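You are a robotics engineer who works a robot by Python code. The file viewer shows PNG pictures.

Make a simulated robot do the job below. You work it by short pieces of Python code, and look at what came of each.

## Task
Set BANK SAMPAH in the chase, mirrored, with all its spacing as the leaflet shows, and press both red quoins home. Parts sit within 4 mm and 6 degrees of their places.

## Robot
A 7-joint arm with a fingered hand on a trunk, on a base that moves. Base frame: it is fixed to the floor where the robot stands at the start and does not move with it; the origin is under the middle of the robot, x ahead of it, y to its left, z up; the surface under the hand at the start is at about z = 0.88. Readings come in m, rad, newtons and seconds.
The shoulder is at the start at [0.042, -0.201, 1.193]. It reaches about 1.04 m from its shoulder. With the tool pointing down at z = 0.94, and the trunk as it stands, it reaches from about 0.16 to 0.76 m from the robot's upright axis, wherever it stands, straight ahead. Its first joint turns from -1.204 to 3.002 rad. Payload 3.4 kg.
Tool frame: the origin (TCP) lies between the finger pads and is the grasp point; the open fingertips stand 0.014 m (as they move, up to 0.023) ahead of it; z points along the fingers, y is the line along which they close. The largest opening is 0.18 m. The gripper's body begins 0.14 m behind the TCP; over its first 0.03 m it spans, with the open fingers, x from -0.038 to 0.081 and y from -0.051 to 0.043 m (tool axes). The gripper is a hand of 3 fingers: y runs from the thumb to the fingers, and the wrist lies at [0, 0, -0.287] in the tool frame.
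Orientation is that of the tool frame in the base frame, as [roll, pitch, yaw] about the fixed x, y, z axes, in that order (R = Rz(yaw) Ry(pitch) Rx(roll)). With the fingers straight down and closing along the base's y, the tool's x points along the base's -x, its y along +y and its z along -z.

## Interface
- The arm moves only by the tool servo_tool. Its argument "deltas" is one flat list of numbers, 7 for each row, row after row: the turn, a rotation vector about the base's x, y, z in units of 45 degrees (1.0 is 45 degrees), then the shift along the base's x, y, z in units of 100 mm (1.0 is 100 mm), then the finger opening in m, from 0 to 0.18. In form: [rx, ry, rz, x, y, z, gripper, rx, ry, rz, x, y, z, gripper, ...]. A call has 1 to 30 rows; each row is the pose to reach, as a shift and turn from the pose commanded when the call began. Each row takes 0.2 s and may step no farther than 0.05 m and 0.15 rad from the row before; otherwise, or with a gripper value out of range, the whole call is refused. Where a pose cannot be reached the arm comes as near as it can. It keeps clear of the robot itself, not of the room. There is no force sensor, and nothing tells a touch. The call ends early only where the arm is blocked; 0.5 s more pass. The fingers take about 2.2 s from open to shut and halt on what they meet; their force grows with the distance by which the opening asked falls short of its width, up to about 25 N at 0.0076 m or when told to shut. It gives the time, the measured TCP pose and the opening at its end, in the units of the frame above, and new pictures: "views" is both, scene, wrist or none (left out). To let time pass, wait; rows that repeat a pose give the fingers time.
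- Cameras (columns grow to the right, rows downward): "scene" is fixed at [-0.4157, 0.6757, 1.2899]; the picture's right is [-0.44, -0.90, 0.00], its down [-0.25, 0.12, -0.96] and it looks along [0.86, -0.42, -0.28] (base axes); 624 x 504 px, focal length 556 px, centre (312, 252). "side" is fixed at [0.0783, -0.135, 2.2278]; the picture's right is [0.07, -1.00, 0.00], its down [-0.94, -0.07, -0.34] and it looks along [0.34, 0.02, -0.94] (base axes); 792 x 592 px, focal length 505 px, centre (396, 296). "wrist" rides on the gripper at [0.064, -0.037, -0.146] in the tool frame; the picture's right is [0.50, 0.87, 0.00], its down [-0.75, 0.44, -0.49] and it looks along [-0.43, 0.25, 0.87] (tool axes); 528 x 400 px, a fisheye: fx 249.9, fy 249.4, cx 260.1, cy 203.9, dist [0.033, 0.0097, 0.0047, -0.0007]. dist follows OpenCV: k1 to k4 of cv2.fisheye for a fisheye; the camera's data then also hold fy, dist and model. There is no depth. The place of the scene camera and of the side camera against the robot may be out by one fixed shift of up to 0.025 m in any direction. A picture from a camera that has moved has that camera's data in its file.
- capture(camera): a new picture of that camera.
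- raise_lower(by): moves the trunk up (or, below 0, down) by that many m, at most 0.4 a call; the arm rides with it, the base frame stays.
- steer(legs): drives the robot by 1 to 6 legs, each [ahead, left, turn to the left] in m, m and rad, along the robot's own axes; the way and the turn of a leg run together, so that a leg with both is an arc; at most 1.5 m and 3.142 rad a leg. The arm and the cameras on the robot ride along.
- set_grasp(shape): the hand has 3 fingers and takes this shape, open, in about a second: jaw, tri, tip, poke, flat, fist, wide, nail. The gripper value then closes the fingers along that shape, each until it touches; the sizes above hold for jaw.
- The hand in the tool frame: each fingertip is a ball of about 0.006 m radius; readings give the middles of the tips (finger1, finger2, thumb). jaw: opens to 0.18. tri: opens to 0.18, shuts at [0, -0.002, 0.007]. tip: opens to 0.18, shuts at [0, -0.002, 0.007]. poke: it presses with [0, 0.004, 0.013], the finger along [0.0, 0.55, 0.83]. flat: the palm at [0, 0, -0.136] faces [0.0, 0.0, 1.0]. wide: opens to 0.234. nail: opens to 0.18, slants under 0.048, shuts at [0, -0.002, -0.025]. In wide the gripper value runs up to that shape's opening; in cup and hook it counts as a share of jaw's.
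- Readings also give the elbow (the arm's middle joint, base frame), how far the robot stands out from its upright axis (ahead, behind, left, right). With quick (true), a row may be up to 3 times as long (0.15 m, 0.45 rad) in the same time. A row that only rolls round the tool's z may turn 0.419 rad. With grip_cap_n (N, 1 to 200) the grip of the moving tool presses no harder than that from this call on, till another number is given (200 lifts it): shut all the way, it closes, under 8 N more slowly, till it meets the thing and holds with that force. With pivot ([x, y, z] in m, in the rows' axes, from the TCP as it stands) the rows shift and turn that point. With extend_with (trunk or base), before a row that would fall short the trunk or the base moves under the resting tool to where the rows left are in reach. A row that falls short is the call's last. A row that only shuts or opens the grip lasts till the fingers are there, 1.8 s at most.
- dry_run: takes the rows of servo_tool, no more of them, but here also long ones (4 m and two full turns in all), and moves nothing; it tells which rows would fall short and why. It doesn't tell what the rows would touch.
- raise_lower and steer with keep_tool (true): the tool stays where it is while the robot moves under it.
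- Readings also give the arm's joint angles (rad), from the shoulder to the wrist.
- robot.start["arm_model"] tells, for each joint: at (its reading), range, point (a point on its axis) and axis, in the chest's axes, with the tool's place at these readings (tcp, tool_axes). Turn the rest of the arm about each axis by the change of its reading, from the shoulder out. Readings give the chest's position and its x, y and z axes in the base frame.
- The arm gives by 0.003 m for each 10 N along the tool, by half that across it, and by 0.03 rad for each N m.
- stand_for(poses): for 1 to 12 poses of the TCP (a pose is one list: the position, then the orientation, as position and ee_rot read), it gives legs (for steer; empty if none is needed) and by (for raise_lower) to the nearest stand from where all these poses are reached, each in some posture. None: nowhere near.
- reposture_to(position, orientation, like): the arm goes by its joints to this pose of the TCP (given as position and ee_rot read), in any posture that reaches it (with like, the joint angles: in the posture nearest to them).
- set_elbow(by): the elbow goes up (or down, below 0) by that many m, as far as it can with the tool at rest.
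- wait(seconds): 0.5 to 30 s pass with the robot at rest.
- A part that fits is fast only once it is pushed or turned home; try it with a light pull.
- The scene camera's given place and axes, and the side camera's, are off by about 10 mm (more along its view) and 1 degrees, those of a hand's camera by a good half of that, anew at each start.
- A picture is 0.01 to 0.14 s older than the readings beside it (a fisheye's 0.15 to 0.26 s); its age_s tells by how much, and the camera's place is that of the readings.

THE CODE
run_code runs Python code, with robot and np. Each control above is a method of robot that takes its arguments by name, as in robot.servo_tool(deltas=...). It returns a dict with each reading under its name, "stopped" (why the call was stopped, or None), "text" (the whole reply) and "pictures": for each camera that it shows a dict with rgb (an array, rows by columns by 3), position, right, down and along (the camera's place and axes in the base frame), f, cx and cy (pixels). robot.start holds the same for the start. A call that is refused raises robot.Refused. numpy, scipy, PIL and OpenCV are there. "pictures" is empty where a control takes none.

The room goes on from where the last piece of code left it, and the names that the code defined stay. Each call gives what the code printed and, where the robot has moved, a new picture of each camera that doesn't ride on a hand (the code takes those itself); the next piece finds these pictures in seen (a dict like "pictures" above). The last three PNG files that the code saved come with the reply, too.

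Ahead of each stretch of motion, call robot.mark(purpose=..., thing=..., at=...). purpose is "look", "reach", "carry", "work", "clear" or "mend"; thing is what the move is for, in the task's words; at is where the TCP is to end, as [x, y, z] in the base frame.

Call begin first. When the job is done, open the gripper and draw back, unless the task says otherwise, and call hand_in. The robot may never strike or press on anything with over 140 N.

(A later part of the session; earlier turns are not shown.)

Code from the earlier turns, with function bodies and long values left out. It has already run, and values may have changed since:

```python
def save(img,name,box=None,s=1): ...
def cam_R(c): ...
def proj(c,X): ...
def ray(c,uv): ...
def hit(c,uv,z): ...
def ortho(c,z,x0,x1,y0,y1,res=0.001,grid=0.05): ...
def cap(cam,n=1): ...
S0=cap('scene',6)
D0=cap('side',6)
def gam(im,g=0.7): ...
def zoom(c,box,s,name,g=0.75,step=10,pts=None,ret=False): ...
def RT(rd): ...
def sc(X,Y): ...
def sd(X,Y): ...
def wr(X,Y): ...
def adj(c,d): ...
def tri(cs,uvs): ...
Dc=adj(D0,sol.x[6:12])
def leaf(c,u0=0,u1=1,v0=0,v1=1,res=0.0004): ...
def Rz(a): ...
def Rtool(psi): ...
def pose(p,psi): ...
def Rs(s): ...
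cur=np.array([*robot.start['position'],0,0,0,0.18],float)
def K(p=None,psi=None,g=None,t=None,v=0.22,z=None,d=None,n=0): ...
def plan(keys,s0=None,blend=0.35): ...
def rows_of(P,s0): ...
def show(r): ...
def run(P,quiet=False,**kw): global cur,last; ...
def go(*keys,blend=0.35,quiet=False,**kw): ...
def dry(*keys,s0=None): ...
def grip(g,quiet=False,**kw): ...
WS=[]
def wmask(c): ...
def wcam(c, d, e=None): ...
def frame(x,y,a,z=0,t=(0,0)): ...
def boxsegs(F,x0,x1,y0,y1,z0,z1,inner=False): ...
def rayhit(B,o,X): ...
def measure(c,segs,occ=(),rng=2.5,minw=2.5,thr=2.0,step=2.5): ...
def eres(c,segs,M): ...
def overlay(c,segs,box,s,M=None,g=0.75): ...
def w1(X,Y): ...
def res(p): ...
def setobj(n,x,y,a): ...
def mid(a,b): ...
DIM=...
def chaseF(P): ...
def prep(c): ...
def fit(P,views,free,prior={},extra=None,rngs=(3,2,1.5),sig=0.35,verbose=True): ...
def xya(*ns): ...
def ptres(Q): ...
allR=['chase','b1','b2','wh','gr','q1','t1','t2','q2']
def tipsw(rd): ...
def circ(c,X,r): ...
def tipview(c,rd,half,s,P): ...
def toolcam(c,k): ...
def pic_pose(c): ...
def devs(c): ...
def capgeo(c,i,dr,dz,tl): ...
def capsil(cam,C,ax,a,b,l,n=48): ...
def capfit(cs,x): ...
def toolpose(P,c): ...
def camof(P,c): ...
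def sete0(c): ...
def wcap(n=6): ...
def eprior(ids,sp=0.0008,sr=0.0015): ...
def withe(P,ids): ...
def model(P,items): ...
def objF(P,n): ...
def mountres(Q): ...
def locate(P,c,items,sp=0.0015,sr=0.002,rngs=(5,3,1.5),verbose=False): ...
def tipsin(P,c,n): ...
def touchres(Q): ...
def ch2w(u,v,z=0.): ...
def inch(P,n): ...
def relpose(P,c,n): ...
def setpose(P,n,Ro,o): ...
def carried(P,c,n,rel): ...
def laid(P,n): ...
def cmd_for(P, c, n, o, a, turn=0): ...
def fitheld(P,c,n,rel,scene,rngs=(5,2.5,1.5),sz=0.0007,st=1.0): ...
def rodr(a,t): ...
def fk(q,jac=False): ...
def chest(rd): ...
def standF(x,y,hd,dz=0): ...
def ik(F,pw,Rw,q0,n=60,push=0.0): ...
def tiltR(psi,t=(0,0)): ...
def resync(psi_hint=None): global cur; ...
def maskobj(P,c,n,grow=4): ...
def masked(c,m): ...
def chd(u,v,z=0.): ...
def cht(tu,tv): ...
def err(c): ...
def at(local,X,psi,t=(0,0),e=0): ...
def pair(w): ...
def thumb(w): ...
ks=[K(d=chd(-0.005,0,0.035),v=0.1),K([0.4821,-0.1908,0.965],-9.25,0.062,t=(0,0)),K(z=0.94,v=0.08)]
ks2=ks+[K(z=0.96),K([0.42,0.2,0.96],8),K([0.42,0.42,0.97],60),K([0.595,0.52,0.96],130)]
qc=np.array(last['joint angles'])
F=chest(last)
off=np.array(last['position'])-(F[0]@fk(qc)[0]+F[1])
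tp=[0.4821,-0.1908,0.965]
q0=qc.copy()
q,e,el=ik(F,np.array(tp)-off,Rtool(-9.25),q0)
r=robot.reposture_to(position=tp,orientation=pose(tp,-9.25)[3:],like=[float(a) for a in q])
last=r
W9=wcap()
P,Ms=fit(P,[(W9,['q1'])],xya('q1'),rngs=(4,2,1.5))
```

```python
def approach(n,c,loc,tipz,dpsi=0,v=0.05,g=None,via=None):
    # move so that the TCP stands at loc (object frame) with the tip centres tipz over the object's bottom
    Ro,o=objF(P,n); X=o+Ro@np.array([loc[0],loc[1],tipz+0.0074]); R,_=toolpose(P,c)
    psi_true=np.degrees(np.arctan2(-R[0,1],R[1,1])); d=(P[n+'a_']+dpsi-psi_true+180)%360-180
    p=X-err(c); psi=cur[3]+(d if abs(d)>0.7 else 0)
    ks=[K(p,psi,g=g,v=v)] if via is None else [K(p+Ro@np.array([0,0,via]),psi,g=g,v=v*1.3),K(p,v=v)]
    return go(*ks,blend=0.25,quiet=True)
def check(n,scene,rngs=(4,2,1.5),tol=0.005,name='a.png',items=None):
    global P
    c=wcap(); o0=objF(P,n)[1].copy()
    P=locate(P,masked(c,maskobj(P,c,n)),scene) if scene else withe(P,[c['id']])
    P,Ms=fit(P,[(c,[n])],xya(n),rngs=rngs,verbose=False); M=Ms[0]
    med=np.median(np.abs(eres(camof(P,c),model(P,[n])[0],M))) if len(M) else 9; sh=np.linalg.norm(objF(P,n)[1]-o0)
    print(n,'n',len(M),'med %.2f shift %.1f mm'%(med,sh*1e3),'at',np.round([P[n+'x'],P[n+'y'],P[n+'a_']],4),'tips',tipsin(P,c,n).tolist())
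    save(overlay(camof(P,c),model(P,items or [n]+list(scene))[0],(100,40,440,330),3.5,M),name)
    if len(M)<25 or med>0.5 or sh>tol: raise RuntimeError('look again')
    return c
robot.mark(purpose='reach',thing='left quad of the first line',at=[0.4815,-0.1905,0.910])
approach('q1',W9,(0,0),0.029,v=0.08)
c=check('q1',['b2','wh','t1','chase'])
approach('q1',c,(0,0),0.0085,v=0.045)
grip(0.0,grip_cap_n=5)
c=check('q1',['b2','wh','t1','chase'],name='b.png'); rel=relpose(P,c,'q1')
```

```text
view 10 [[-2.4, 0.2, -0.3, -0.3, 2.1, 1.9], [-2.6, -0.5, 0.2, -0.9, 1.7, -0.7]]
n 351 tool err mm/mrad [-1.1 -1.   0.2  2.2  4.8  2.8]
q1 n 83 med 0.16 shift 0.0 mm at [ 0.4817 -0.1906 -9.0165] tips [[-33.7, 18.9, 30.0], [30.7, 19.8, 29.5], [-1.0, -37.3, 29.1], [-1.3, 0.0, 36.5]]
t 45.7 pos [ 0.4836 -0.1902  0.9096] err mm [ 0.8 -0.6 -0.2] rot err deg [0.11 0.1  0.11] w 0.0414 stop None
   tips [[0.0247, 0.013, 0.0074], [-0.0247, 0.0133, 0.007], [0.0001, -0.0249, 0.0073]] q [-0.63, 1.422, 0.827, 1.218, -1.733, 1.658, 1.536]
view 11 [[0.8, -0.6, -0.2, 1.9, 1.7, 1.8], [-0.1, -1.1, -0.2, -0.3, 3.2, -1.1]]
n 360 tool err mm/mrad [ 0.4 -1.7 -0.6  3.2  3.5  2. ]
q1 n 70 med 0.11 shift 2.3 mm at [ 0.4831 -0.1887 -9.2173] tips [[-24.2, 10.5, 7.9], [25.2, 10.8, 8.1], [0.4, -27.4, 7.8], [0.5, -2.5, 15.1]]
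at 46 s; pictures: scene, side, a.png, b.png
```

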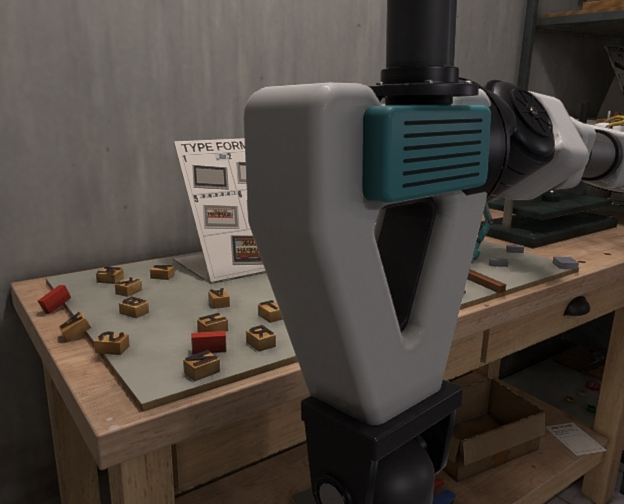

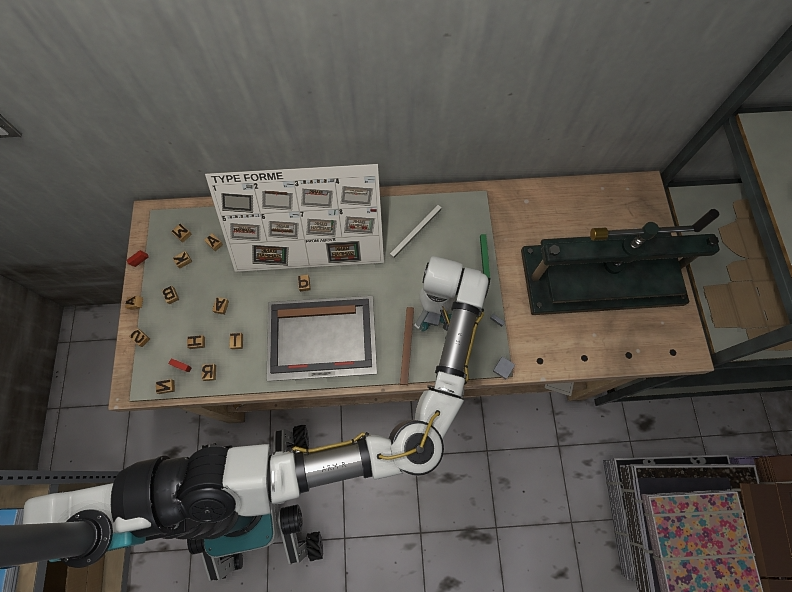

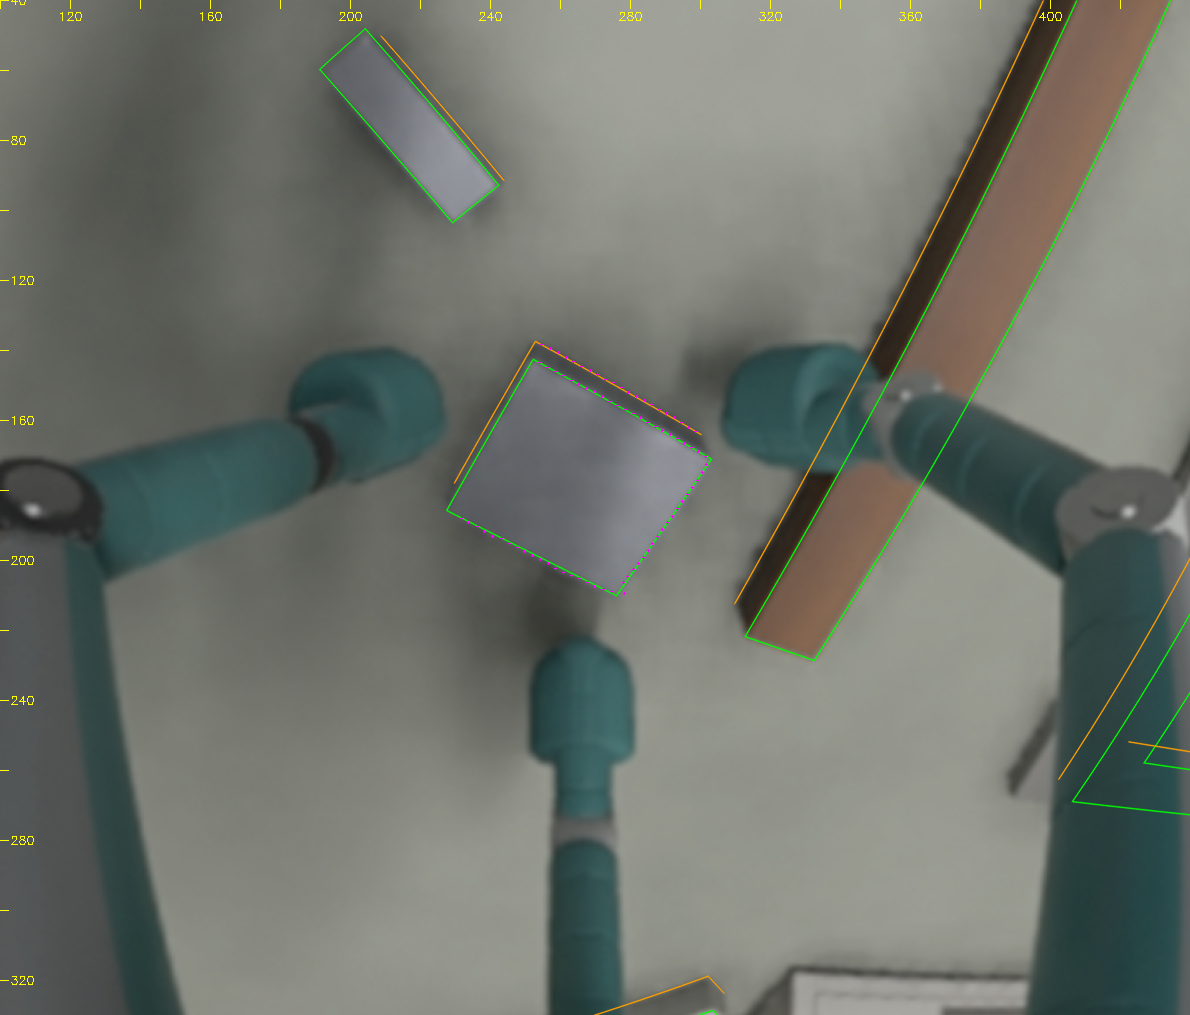

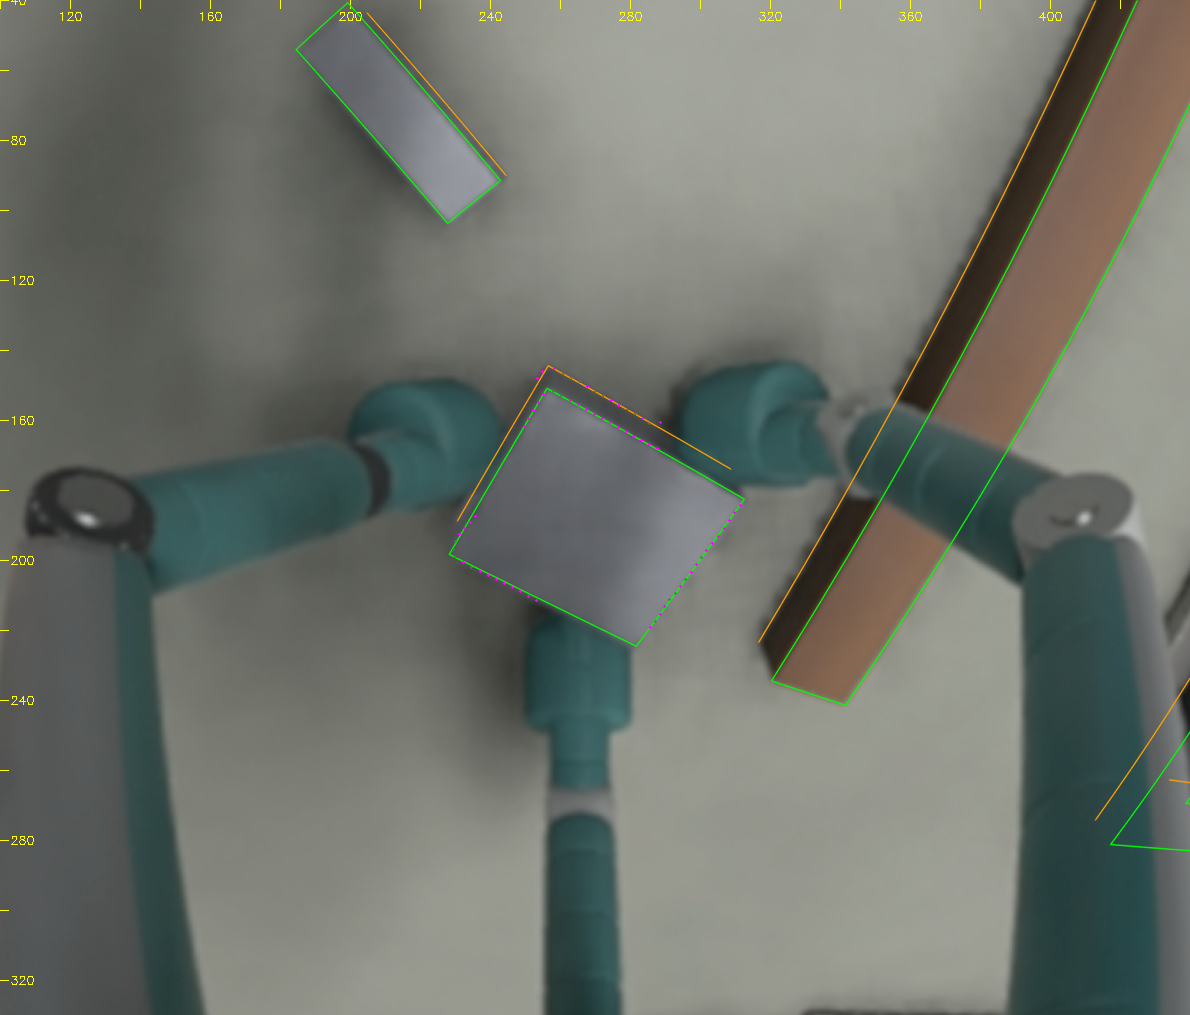

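```python
def occl(P,c,ns,grow=3):
    m=np.zeros(c['rgb'].shape[:2],np.uint8)
    for n in ns: m|=maskobj(P,c,n,grow)
    return masked(c,m)
def lookheld(n,scene=('chase',),occ=(),name='a.png',rngs=(5,2.5,1.5),sz=0.0007,st=1.0,box=(0,0,528,400),s=2.8,show_=()):
    global P
    c=wcap(); P=withe(P,[c['id']]); carried(P,c,n,rel)
    P=locate(P,occl(P,c,[n]+list(occ),5),list(scene)); carried(P,c,n,rel)
    P,Ms=fit(P,[(c,[n])],xya(n)+[n+'z',n+'t0',n+'t1'],{n+'z':(P[n+'z'],sz),n+'t0':(P[n+'t0'],st),n+'t1':(P[n+'t1'],st)},rngs=rngs,sig=0.6,verbose=False)
    M=Ms[0]; print(n,'n',len(M),'med %.2f'%np.median(np.abs(eres(camof(P,c),model(P,[n])[0],M))),'in chase',inch(P,n),'tilt',np.round([P[n+'t0'],P[n+'t1']],1),'tips',tipsin(P,c,n).tolist())
    save(overlay(camof(P,c),model(P,[n]+list(scene)+list(show_))[0],box,s,M),name); return c
p,psi=cmd_for(P,c,'q1',ch2w(-0.0575,-0.0255,0.016),P['ca']); print(p,psi)
robot.mark(purpose='carry',thing='left quad of the first line',at=(p+chd(0,0.004,-0.016)).tolist())
ks=[K(z=0.952,v=0.12),K([p[0],p[1]-0.015,0.952],psi),K(p,v=0.08)]; dry(*ks)
go(*ks)
c=lookheld('q1',occ=['b1'],show_=['b1'])
```

```text
[0.4161 0.1959 0.9346] 7.723369507023278
every row is in reach
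fingertips at the last pose, as now bent (base frame): [[0.391, 0.206, 0.928], [0.439, 0.212, 0.928], [0.419, 0.171, 0.928]]
t 49.4 pos [0.4157 0.1962 0.9367] err mm [-0.4  0.3  2.1] rot err deg [ 0.08  0.13 -0.24] w 0.0408 stop None
   tips [[0.024, 0.0143, 0.0071], [-0.0233, 0.0149, 0.0074], [-0.0006, -0.0245, 0.0075]] q [-0.761, 1.848, 0.731, 2.047, -1.449, 1.396, 2.367]
view 12 [[-0.4, 0.3, 2.1, 1.3, 2.2, -4.2], [-0.7, 0.7, 1.5, 1.0, 4.9, -4.2]]
n 208 tool err mm/mrad [-1.1  1.6  2.2  3.   5.3 -5.5]
q1 n 71 med 0.16 in chase [-58.8 -21.4  20.8  -0.3] tilt [0.5 0.1] tips [[-23.3, 11.2, 6.1], [24.0, 11.8, 5.6], [1.3, -27.6, 5.8], [0.8, -3.0, 13.2]]
at 49 s; pictures: scene, side, a.png
```

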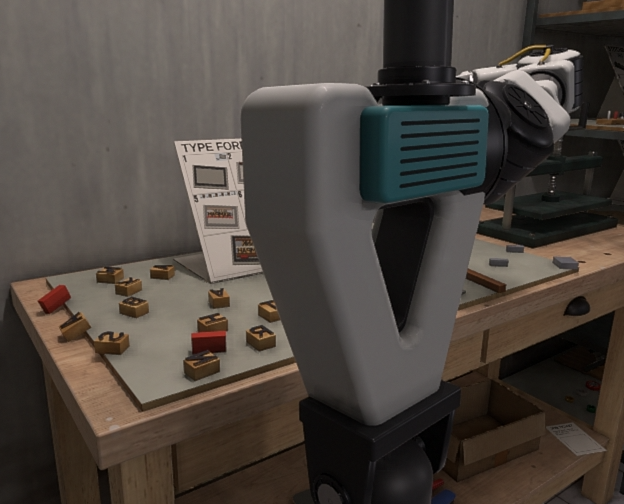

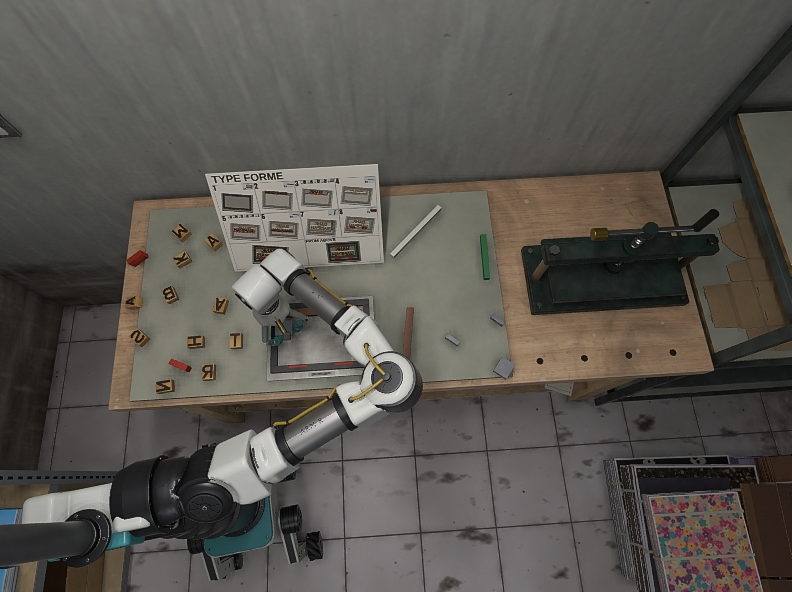

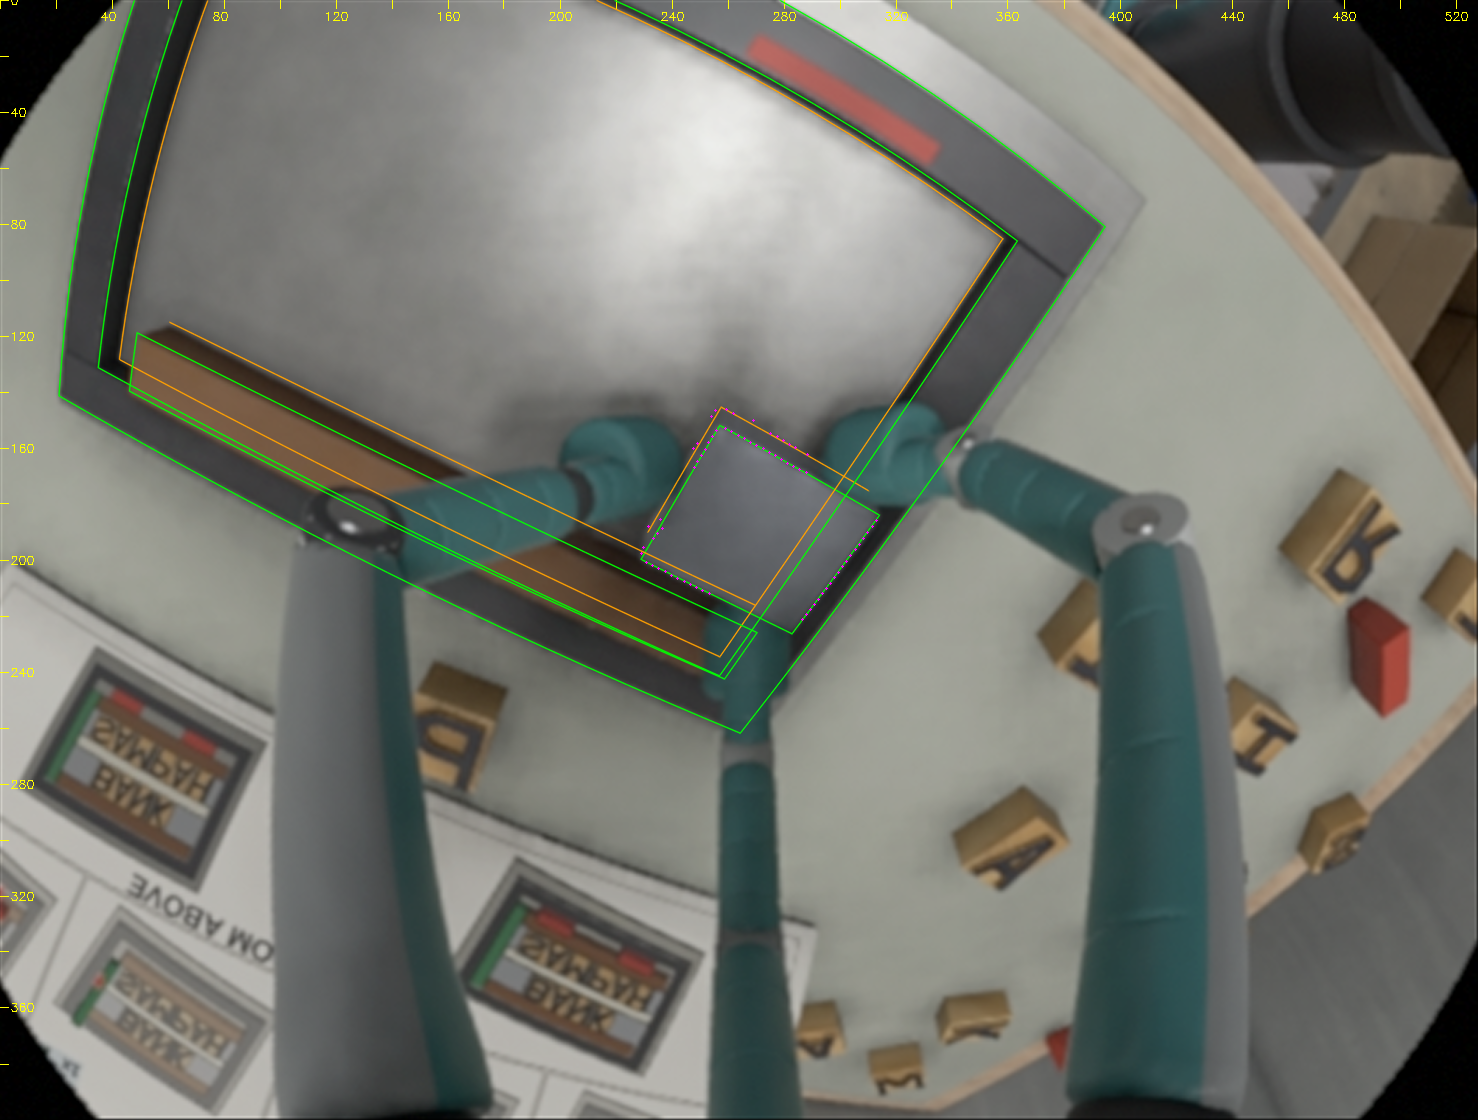

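```python
cq=c
Q=dict(P); 
for k in('z','t0','t1'): Q.pop('q1'+k)
Q['q1x'],Q['q1y'],Q['q1a_']=0.4817,-0.1906,-9
Q,Ms=fit(Q,[(WS[i],['q1']) for i in (1,2,3,4,9,10)],xya('q1')+['qa','qb','h'],rngs=(2,1.5))
# sorts: local x = the letter's up
P.update(sa=0.040,sb=0.031,sh=0.020)
Dn=cap('side',6)
init=dict(M=(0.678,0.538,-52),A1=(0.657,0.443,220),K=(0.597,0.519,135),B=(0.491,0.529,30),A2=(0.471,0.386,172),S=(0.368,0.583,58),H=(0.366,0.433,98),T=(0.378,0.326,8),R=(0.290,0.382,10),N=(0.244,0.488,100),Pp=(0.553,0.169,188))
Dold=Dc
for n,(x,y,a) in init.items():
    DIM[n]=('sa','sb','sh'); X=hit(camof(P,D0),proj(Dold,np.array([x,y,0.914])),P['zm']+0.02); P[n+'x'],P[n+'y'],P[n+'a_']=X[0],X[1],a
LET=list(init)
save(overlay(camof(P,D0),model(P,LET)[0],(115,210,325,400),6),'a.png')
save(overlay(camof(P,S0),model(P,LET)[0],(20,250,330,390),5),'b.png')
save(overlay(camof(P,WS[12]),model(P,LET)[0],(130,150,528,400),3.8),'c.png')
```

```text
n [41, 56, 59, 61, 72, 83] med px [0.12, 0.13, 0.12, 0.17, 0.13, 0.16]
q1x 0.4819(0.0000), q1y -0.1907(0.0000), q1a_ -9.2427(0.1105), qa 0.0395(0.0001), qb 0.0439(0.0001), h 0.0150(0.0001)
at 49 s; pictures: a.png, b.png, c.png
```

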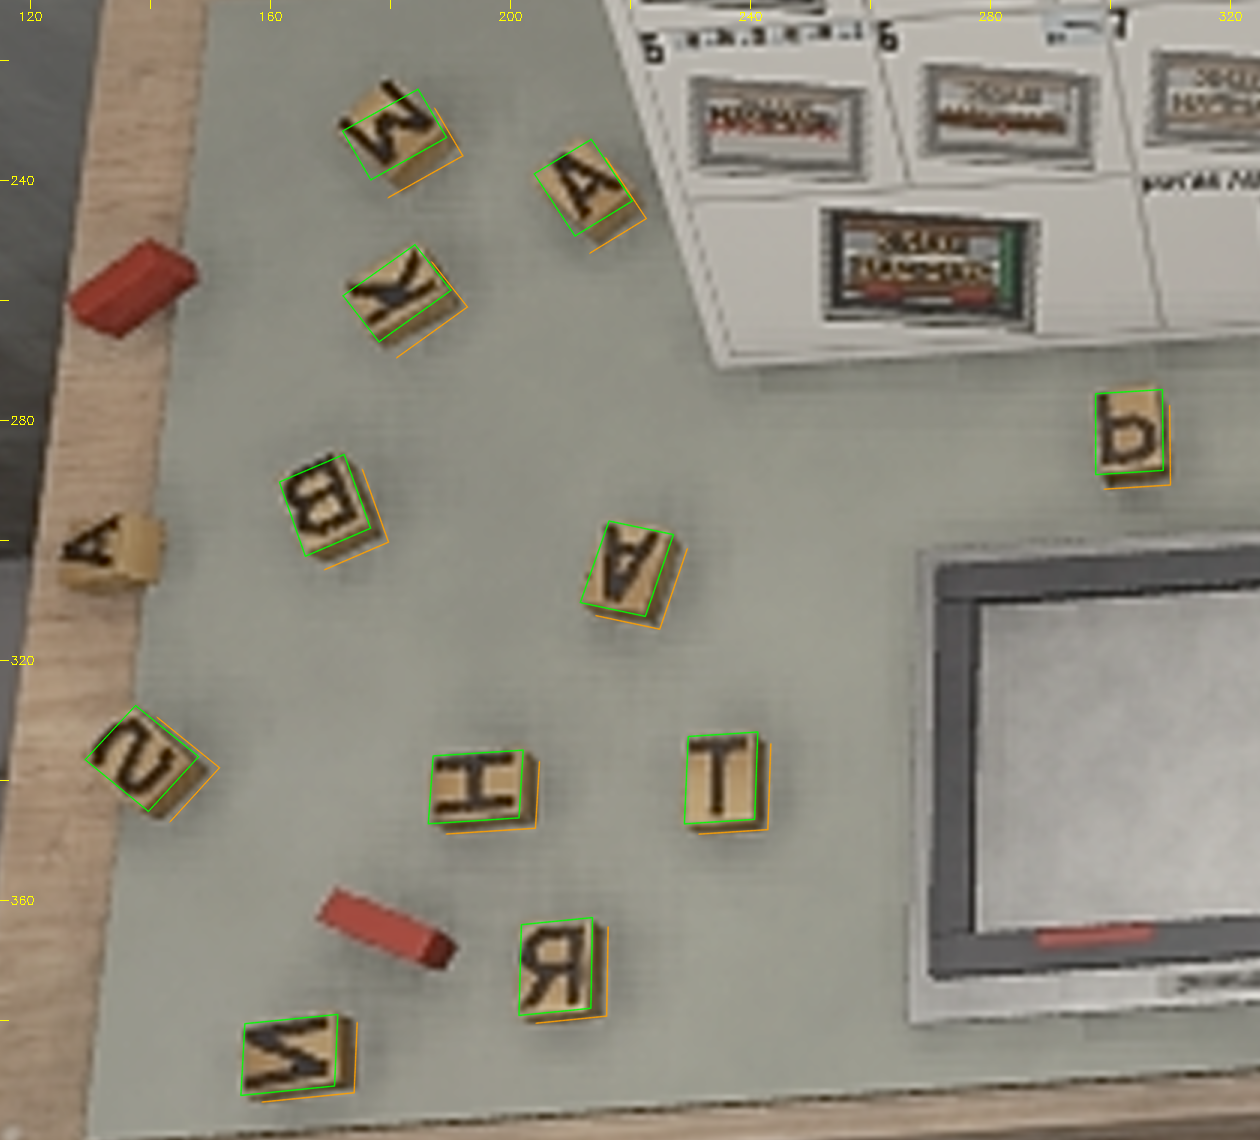

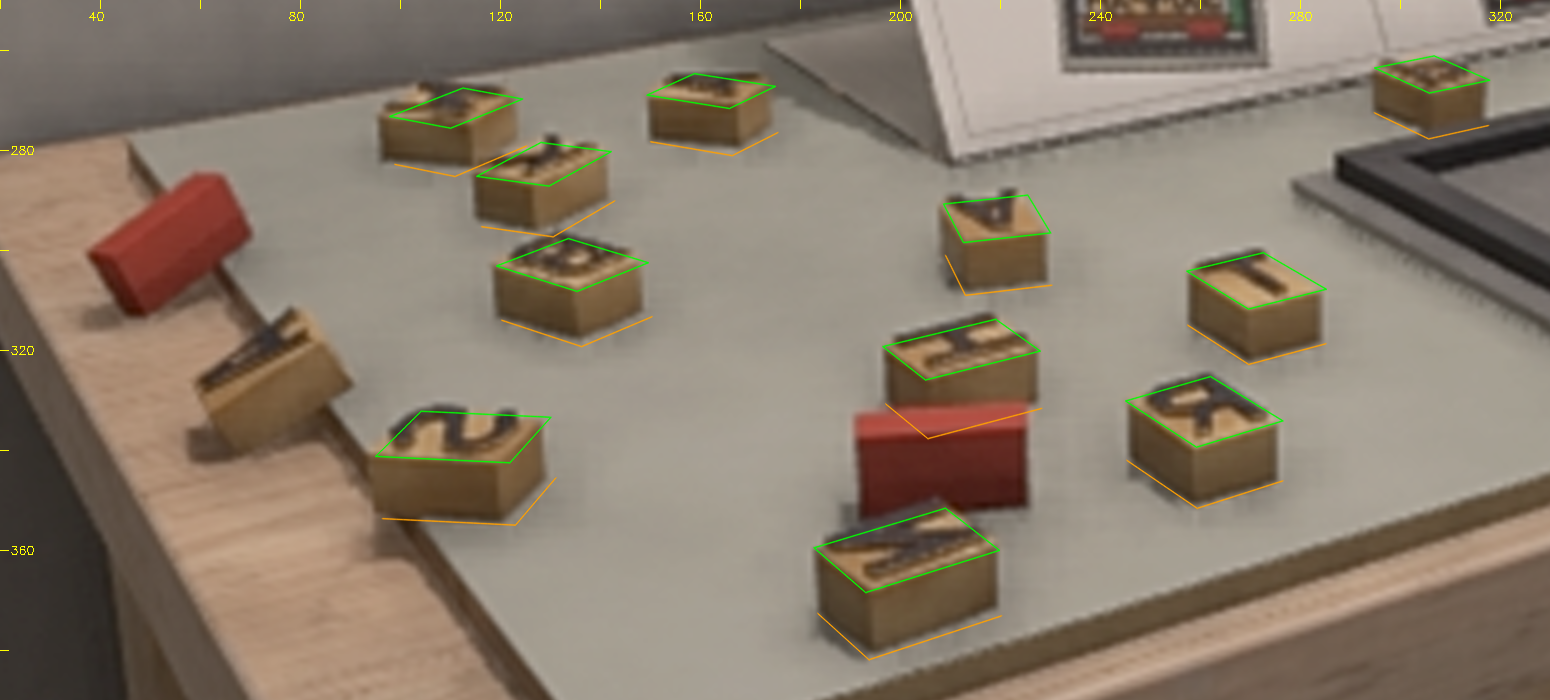

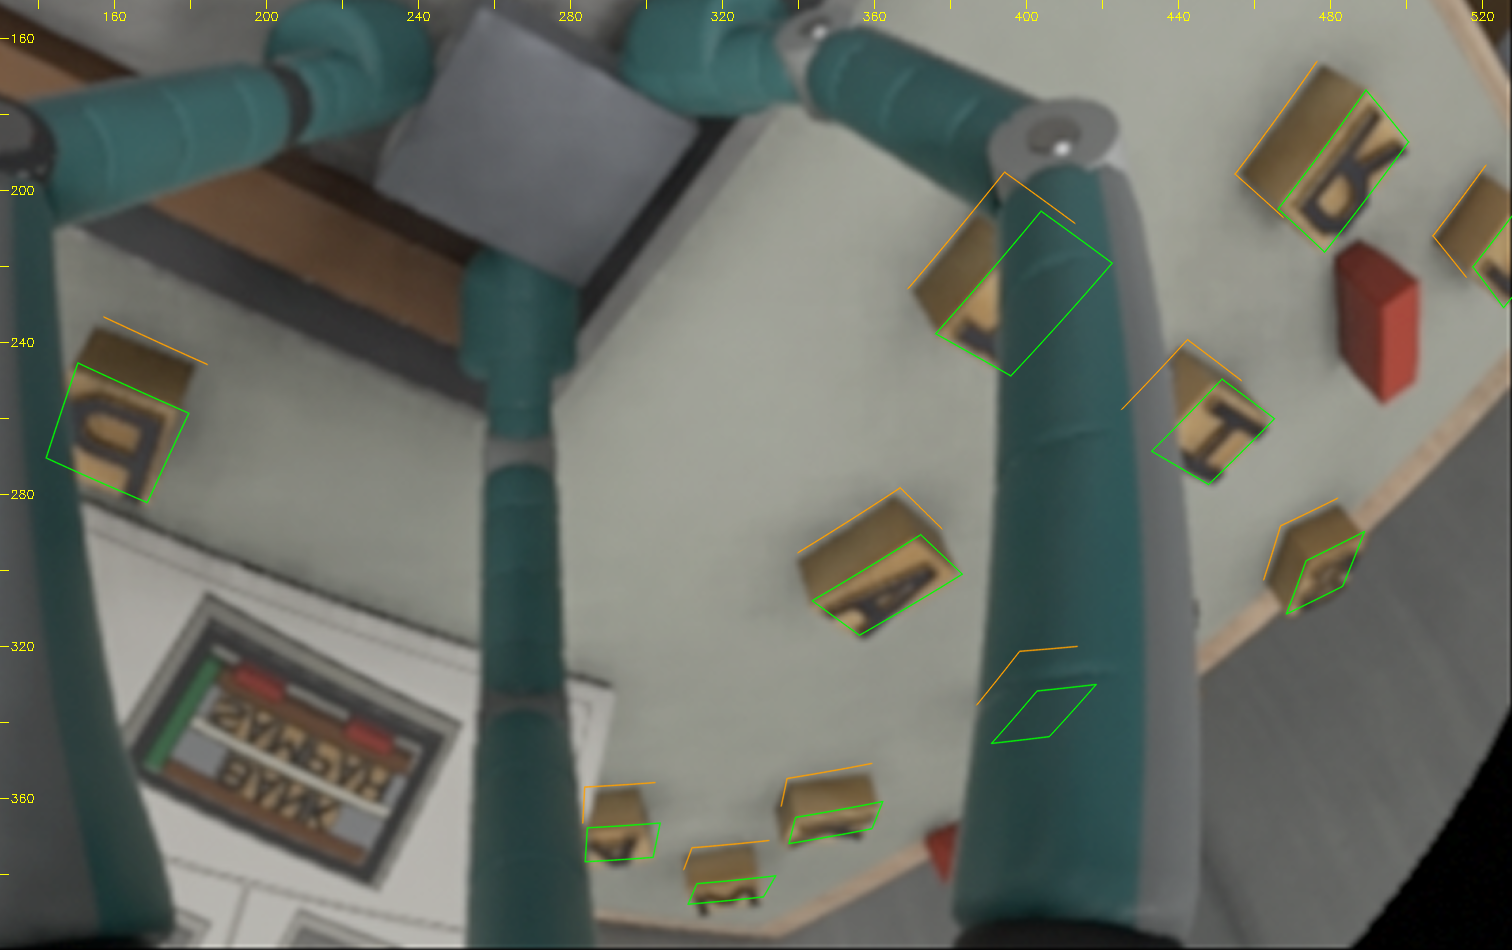

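```python
P['qa'],P['qb'],P['h']=0.0396,0.0439,0.015
carried(P,cq,'q1',rel); n='q1'
P,Ms=fit(P,[(cq,[n])],xya(n)+[n+'z',n+'t0',n+'t1'],{n+'z':(P[n+'z'],0.0004),n+'t0':(P[n+'t0'],1),n+'t1':(P[n+'t1'],1)},rngs=(3,1.5),sig=0.6); print(inch(P,n),tipsin(P,cq,n))
def setdown(n,c,u,v,a=0,gap=0.003,z=0.0003,top=0.012):
    p,psi=cmd_for(P,c,n,ch2w(u,v,z),P['ca']+a)
    if abs(psi-cur[3])<0.6: psi=cur[3]
    ks=[K(p+chd(0,-gap,top),psi,v=0.05)] if cur[2]>p[2]+top+0.002 else []
    ks+=[K(p+chd(0,-gap,0.0005),psi,v=0.04),K(p,v=0.015)]
    return go(*ks,blend=0.2)
rel=relpose(P,cq,'q1')
setdown('q1',cq,-0.0575,-0.0215,gap=0.0035)
c=lookheld('q1',occ=['b1'],show_=['b1'],box=(100,40,440,330),s=3.5)
```

```text
n [64] med px [0.24]
q1x 0.4143(0.0002), q1y 0.2012(0.0002), q1a_ 7.8229(0.4674), q1z 0.9224(0.0003), q1t0 0.9242(0.6800), q1t1 0.2099(0.5353)
[-58.2 -20.9  19.5   0.1] [[-23.7  10.9   7.3]
 [ 23.6  11.1   6.8]
 [  0.6 -28.1   7.3]
 [  0.2  -3.5  14.5]]
t 50.7 pos [0.4179 0.1948 0.9176] err mm [ 0.9 -0.6  2.2] rot err deg [ 0.08  0.13 -0.24] w 0.0408 stop None
   tips [[0.024, 0.0143, 0.0071], [-0.0246, 0.0132, 0.007], [0.0, -0.024, 0.0073]] q [-0.789, 1.852, 0.707, 2.039, -1.475, 1.354, 2.363]
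view 13 [[0.9, -0.6, 2.2, 1.3, 2.2, -4.2], [-1.1, -1.6, 2.5, -0.0, 3.8, -3.8]]
n 204 tool err mm/mrad [ 0.2 -0.9  2.4  1.4  5.  -5.7]
q1 n 78 med 0.10 in chase [-57.1 -24.8   1.6  -0.4] tilt [1.6 0.4] tips [[-23.3, 11.4, 5.9], [25.3, 10.3, 5.9], [0.8, -26.9, 6.7], [0.8, -2.7, 13.3]]
at 51 s; pictures: scene, side, a.png
```

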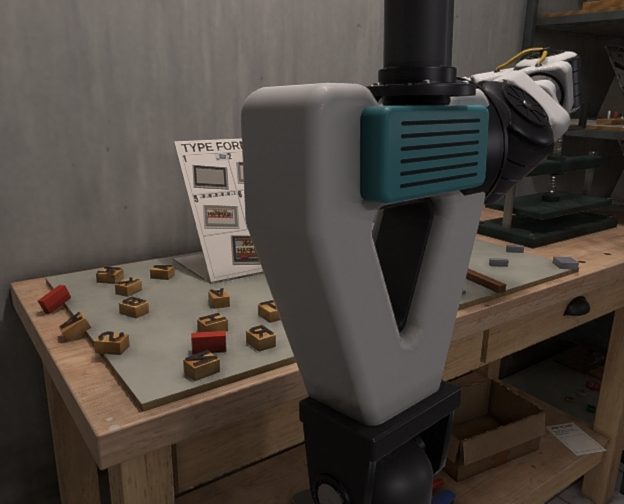

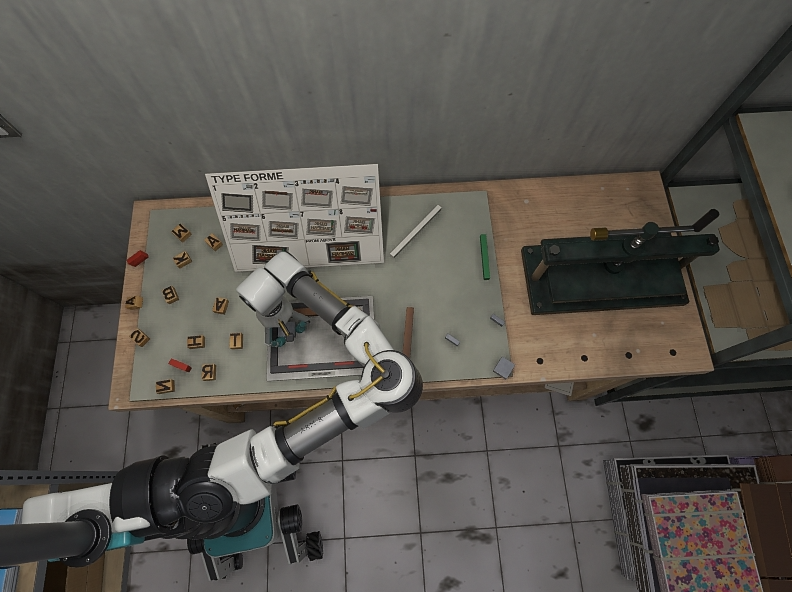

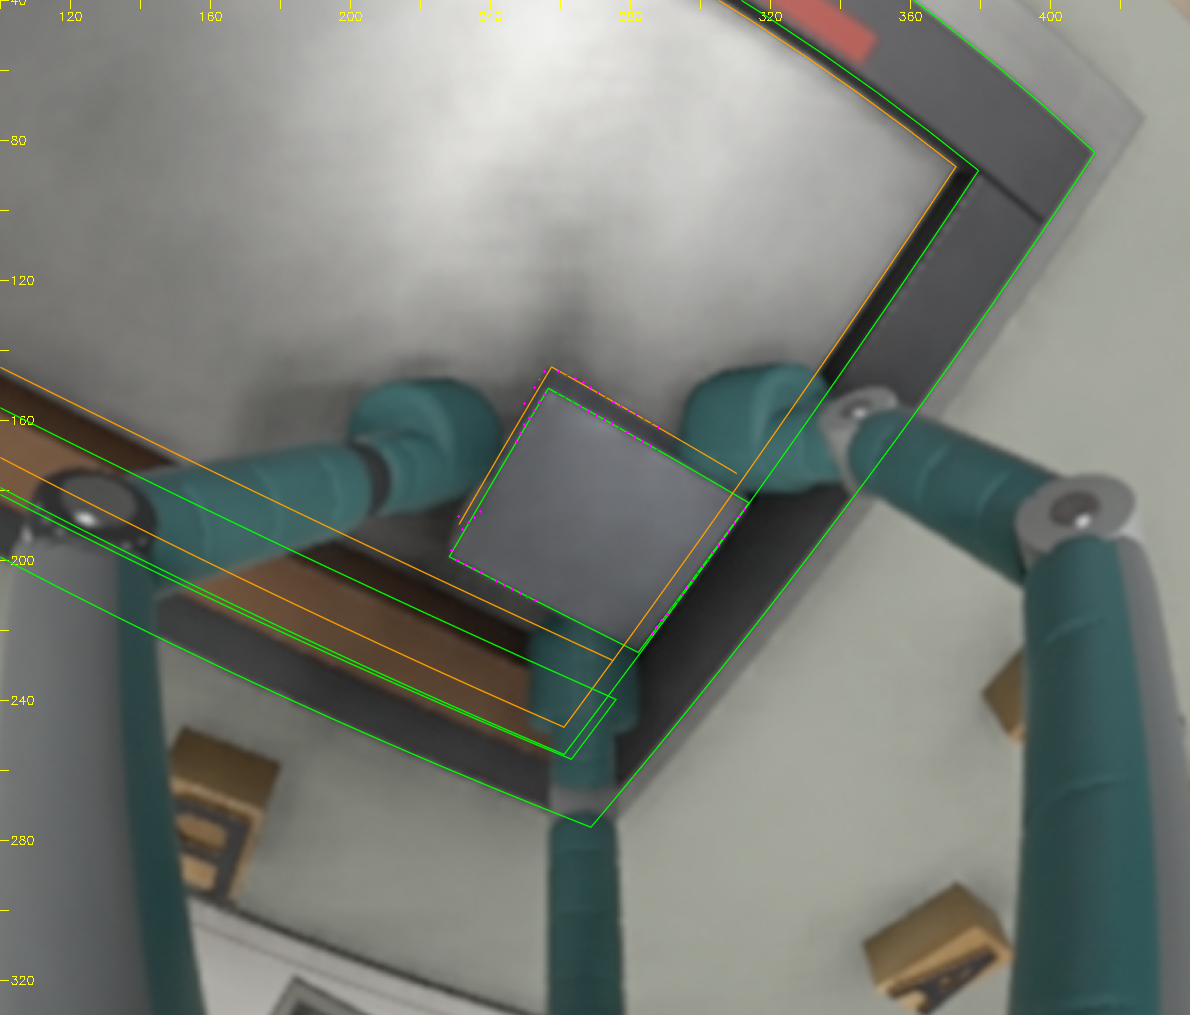

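```python
laid(P,'q1')
robot.mark(purpose='clear',thing='left quad of the first line',at=[0.39,0.22,1.03])
grip(0.054,quiet=True)
go(K(d=(0,0,0.025),v=0.1),K([0.39,0.22,1.03],psi=30,g=0.064,v=0.2))
qc=np.array(last['joint angles']); F=chest(last); off=np.array(last['position'])-(F[0]@fk(qc)[0]+F[1])
def simswing(q):
    path=[fk(qc+(q-qc)*s) for s in np.linspace(0,1,21)]
    Z=np.array([F[0]@p[0]+F[1]+off for p in path]); tl=[np.degrees(np.arccos(min(1,-(F[0]@p[1])[2,2]))) for p in path]
    d=Z[-1]-Z[0]; d/=np.linalg.norm(d); dev=np.linalg.norm(np.cross(Z-Z[0],d),axis=1).max()
    return 'zmin %.3f zmax %.3f xmax %.3f tilt %.1f dev %.3f'%(Z[:,2].min(),Z[:,2].max(),Z[:,0].max(),max(tl),dev)
for tp in ([0.36,0.52,1.03],[0.33,0.47,1.0]):
  for j1 in (1.4,1.8,2.2,2.6):
    q0=np.array([j1,0.6,-1.5,1.8,-1.3,1.5,1.5]); q,e,el=ik(F,np.array(tp)-off,Rtool(90),q0)
    print(tp,np.round(q,2),round(e,4),'elbow',el,simswing(q))
  print('cur branch',ik(F,np.array(tp)-off,Rtool(90),qc,n=200)[:2])
```

```text
t 54.0 pos [0.3888 0.2201 1.0314] err mm [-1.2  0.1  1.4] rot err deg [-0.12 -0.2   0.17] w 0.0643 stop None
   tips [[0.0328, 0.0185, 0.0068], [-0.0343, 0.0188, 0.0069], [0.0007, -0.0383, 0.0068]] q [-0.574, 1.899, 0.801, 2.096, -1.281, 1.564, 2.053]
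[0.36, 0.52, 1.03] [ 1.76  0.47 -1.46  1.81 -1.41  1.71  1.62] 0.0 elbow [0.41   0.1748 1.2651] zmin 0.982 zmax 1.031 xmax 0.403 tilt 31.9 dev 0.053
[0.36, 0.52, 1.03] [ 1.87  0.48 -1.58  1.81 -1.34  1.62  1.6 ] 0.0001 elbow [0.4037 0.1703 1.2963] zmin 0.988 zmax 1.031 xmax 0.403 tilt 34.0 dev 0.047
[0.36, 0.52, 1.03] [ 1.97  0.48 -1.7   1.82 -1.27  1.53  1.58] 0.0 elbow [0.3952 0.1683 1.3271] zmin 0.995 zmax 1.031 xmax 0.403 tilt 36.3 dev 0.042
[0.36, 0.52, 1.03] [ 2.06  0.47 -1.82  1.82 -1.2   1.44  1.55] 0.0 elbow [0.3848 0.169  1.3564] zmin 1.000 zmax 1.036 xmax 0.402 tilt 38.6 dev 0.037
cur branch (array([-1.1519,  2.5656,  1.42  ,  1.8228, -1.2632,  1.5117,  1.5757]), np.float64(0.04651903486591952))
[0.33, 0.47, 1.0] [ 1.73  0.6  -1.47  2.01 -1.43  1.68  1.69] 0.0 elbow [0.4027 0.1271 1.2487] zmin 0.977 zmax 1.031 xmax 0.390 tilt 27.8 dev 0.048
[0.33, 0.47, 1.0] [ 1.83  0.61 -1.6   2.01 -1.38  1.58  1.67] 0.0 elbow [0.3974 0.1236 1.2802] zmin 0.983 zmax 1.031 xmax 0.390 tilt 29.8 dev 0.042
[0.33, 0.47, 1.0] [ 1.94  0.6  -1.72  2.01 -1.32  1.49  1.65] 0.0 elbow [0.39   0.1225 1.3112] zmin 0.988 zmax 1.031 xmax 0.390 tilt 31.9 dev 0.037
[0.33, 0.47, 1.0] [ 2.06  0.59 -1.85  2.02 -1.26  1.39  1.62] 0.0 elbow [0.3796 0.1242 1.3448] zmin 0.994 zmax 1.031 xmax 0.390 tilt 34.6 dev 0.032
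cur branch (array([-1.0325,  2.5656,  1.2259,  2.0193, -1.2334,  1.345 ,  1.6016]), np.float64(0.000410768085587469))
at 54 s; pictures: scene, side
```

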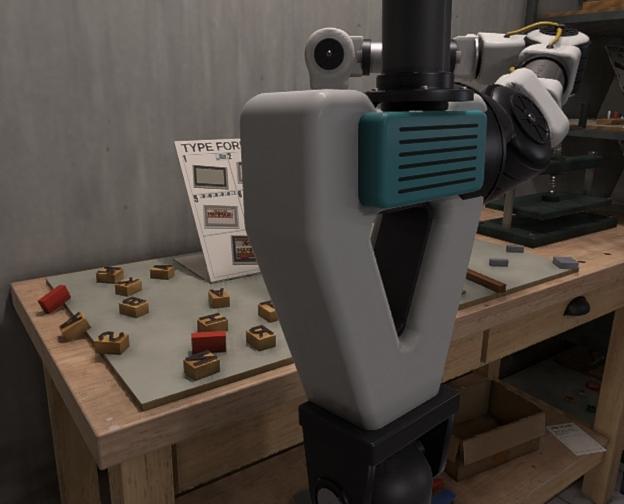

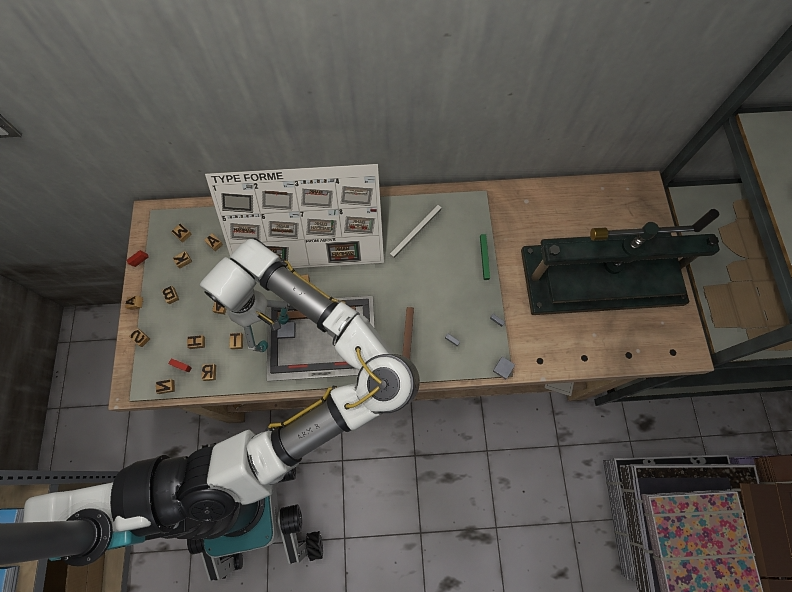

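```python
tp=[0.40,0.55,1.03]
q,e,el=ik(F,np.array(tp)-off,Rtool(75),np.array([2.1,0.5,-1.7,1.7,-1.3,1.5,1.8])); print(q,e,simswing(q))
robot.mark(purpose='reach',thing='sort K',at=[0.597,0.519,0.915])
r=robot.reposture_to(position=tp,orientation=pose(tp,75)[3:],like=[float(a) for a in q]); last=r; print(r['text'])
resync(75); cur[:6]=[*tp,75,0,0]
c=wcap(); P=withe(P,[c['id']]); cL=c
P['Ka_']=-45
save(overlay(camof(P,c),model(P,LET)[0],(0,0,528,400),2.8),'a.png')
```

```text
[ 1.9779  0.4032 -1.7542  1.6454 -1.2536  1.5093  1.7303] 7.059877340572709e-05 zmin 0.987 zmax 1.031 xmax 0.422 tilt 39.0 dev 0.053
time_s: 60.6
position: [0.3991, 0.5498, 1.0299]
ee_rot: [3.135, 0.001, -1.835]
grip_width: 0.0643
shape: jaw
fingertips: [[0.0328, 0.0185, 0.0068], [-0.0343, 0.0188, 0.0069], [0.0007, -0.0383, 0.0068]]
joint angles: [1.974, 0.414, -1.731, 1.653, -1.26, 1.529, 1.737]
elbow: [0.3966, 0.1941, 1.3258]
trunk travel left (down, up): [-0.319, 0.224]
robot x, y, heading: [-0.0564, 0.4069, 0.267]
stands out: [0.59, 0.265, 0.254, 0.402]
chest position: [-0.0361, 0.4117, 1.2081]
chest axes: [[0.9628, 0.2627, -0.0636], [-0.2631, 0.9648, 0.0028], [0.0621, 0.0141, 0.998]]
commanded [0.3997 0.5501 1.0298] read [0.3991 0.5498 1.0299] psi 74.86262233013002
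view 14 [[-0.9, -0.2, -0.1, 2.7, 6.1, -2.4], [-2.7, -0.8, 0.2, 0.4, 3.8, -2.6]]
at 61 s; pictures: scene, side, a.png
```

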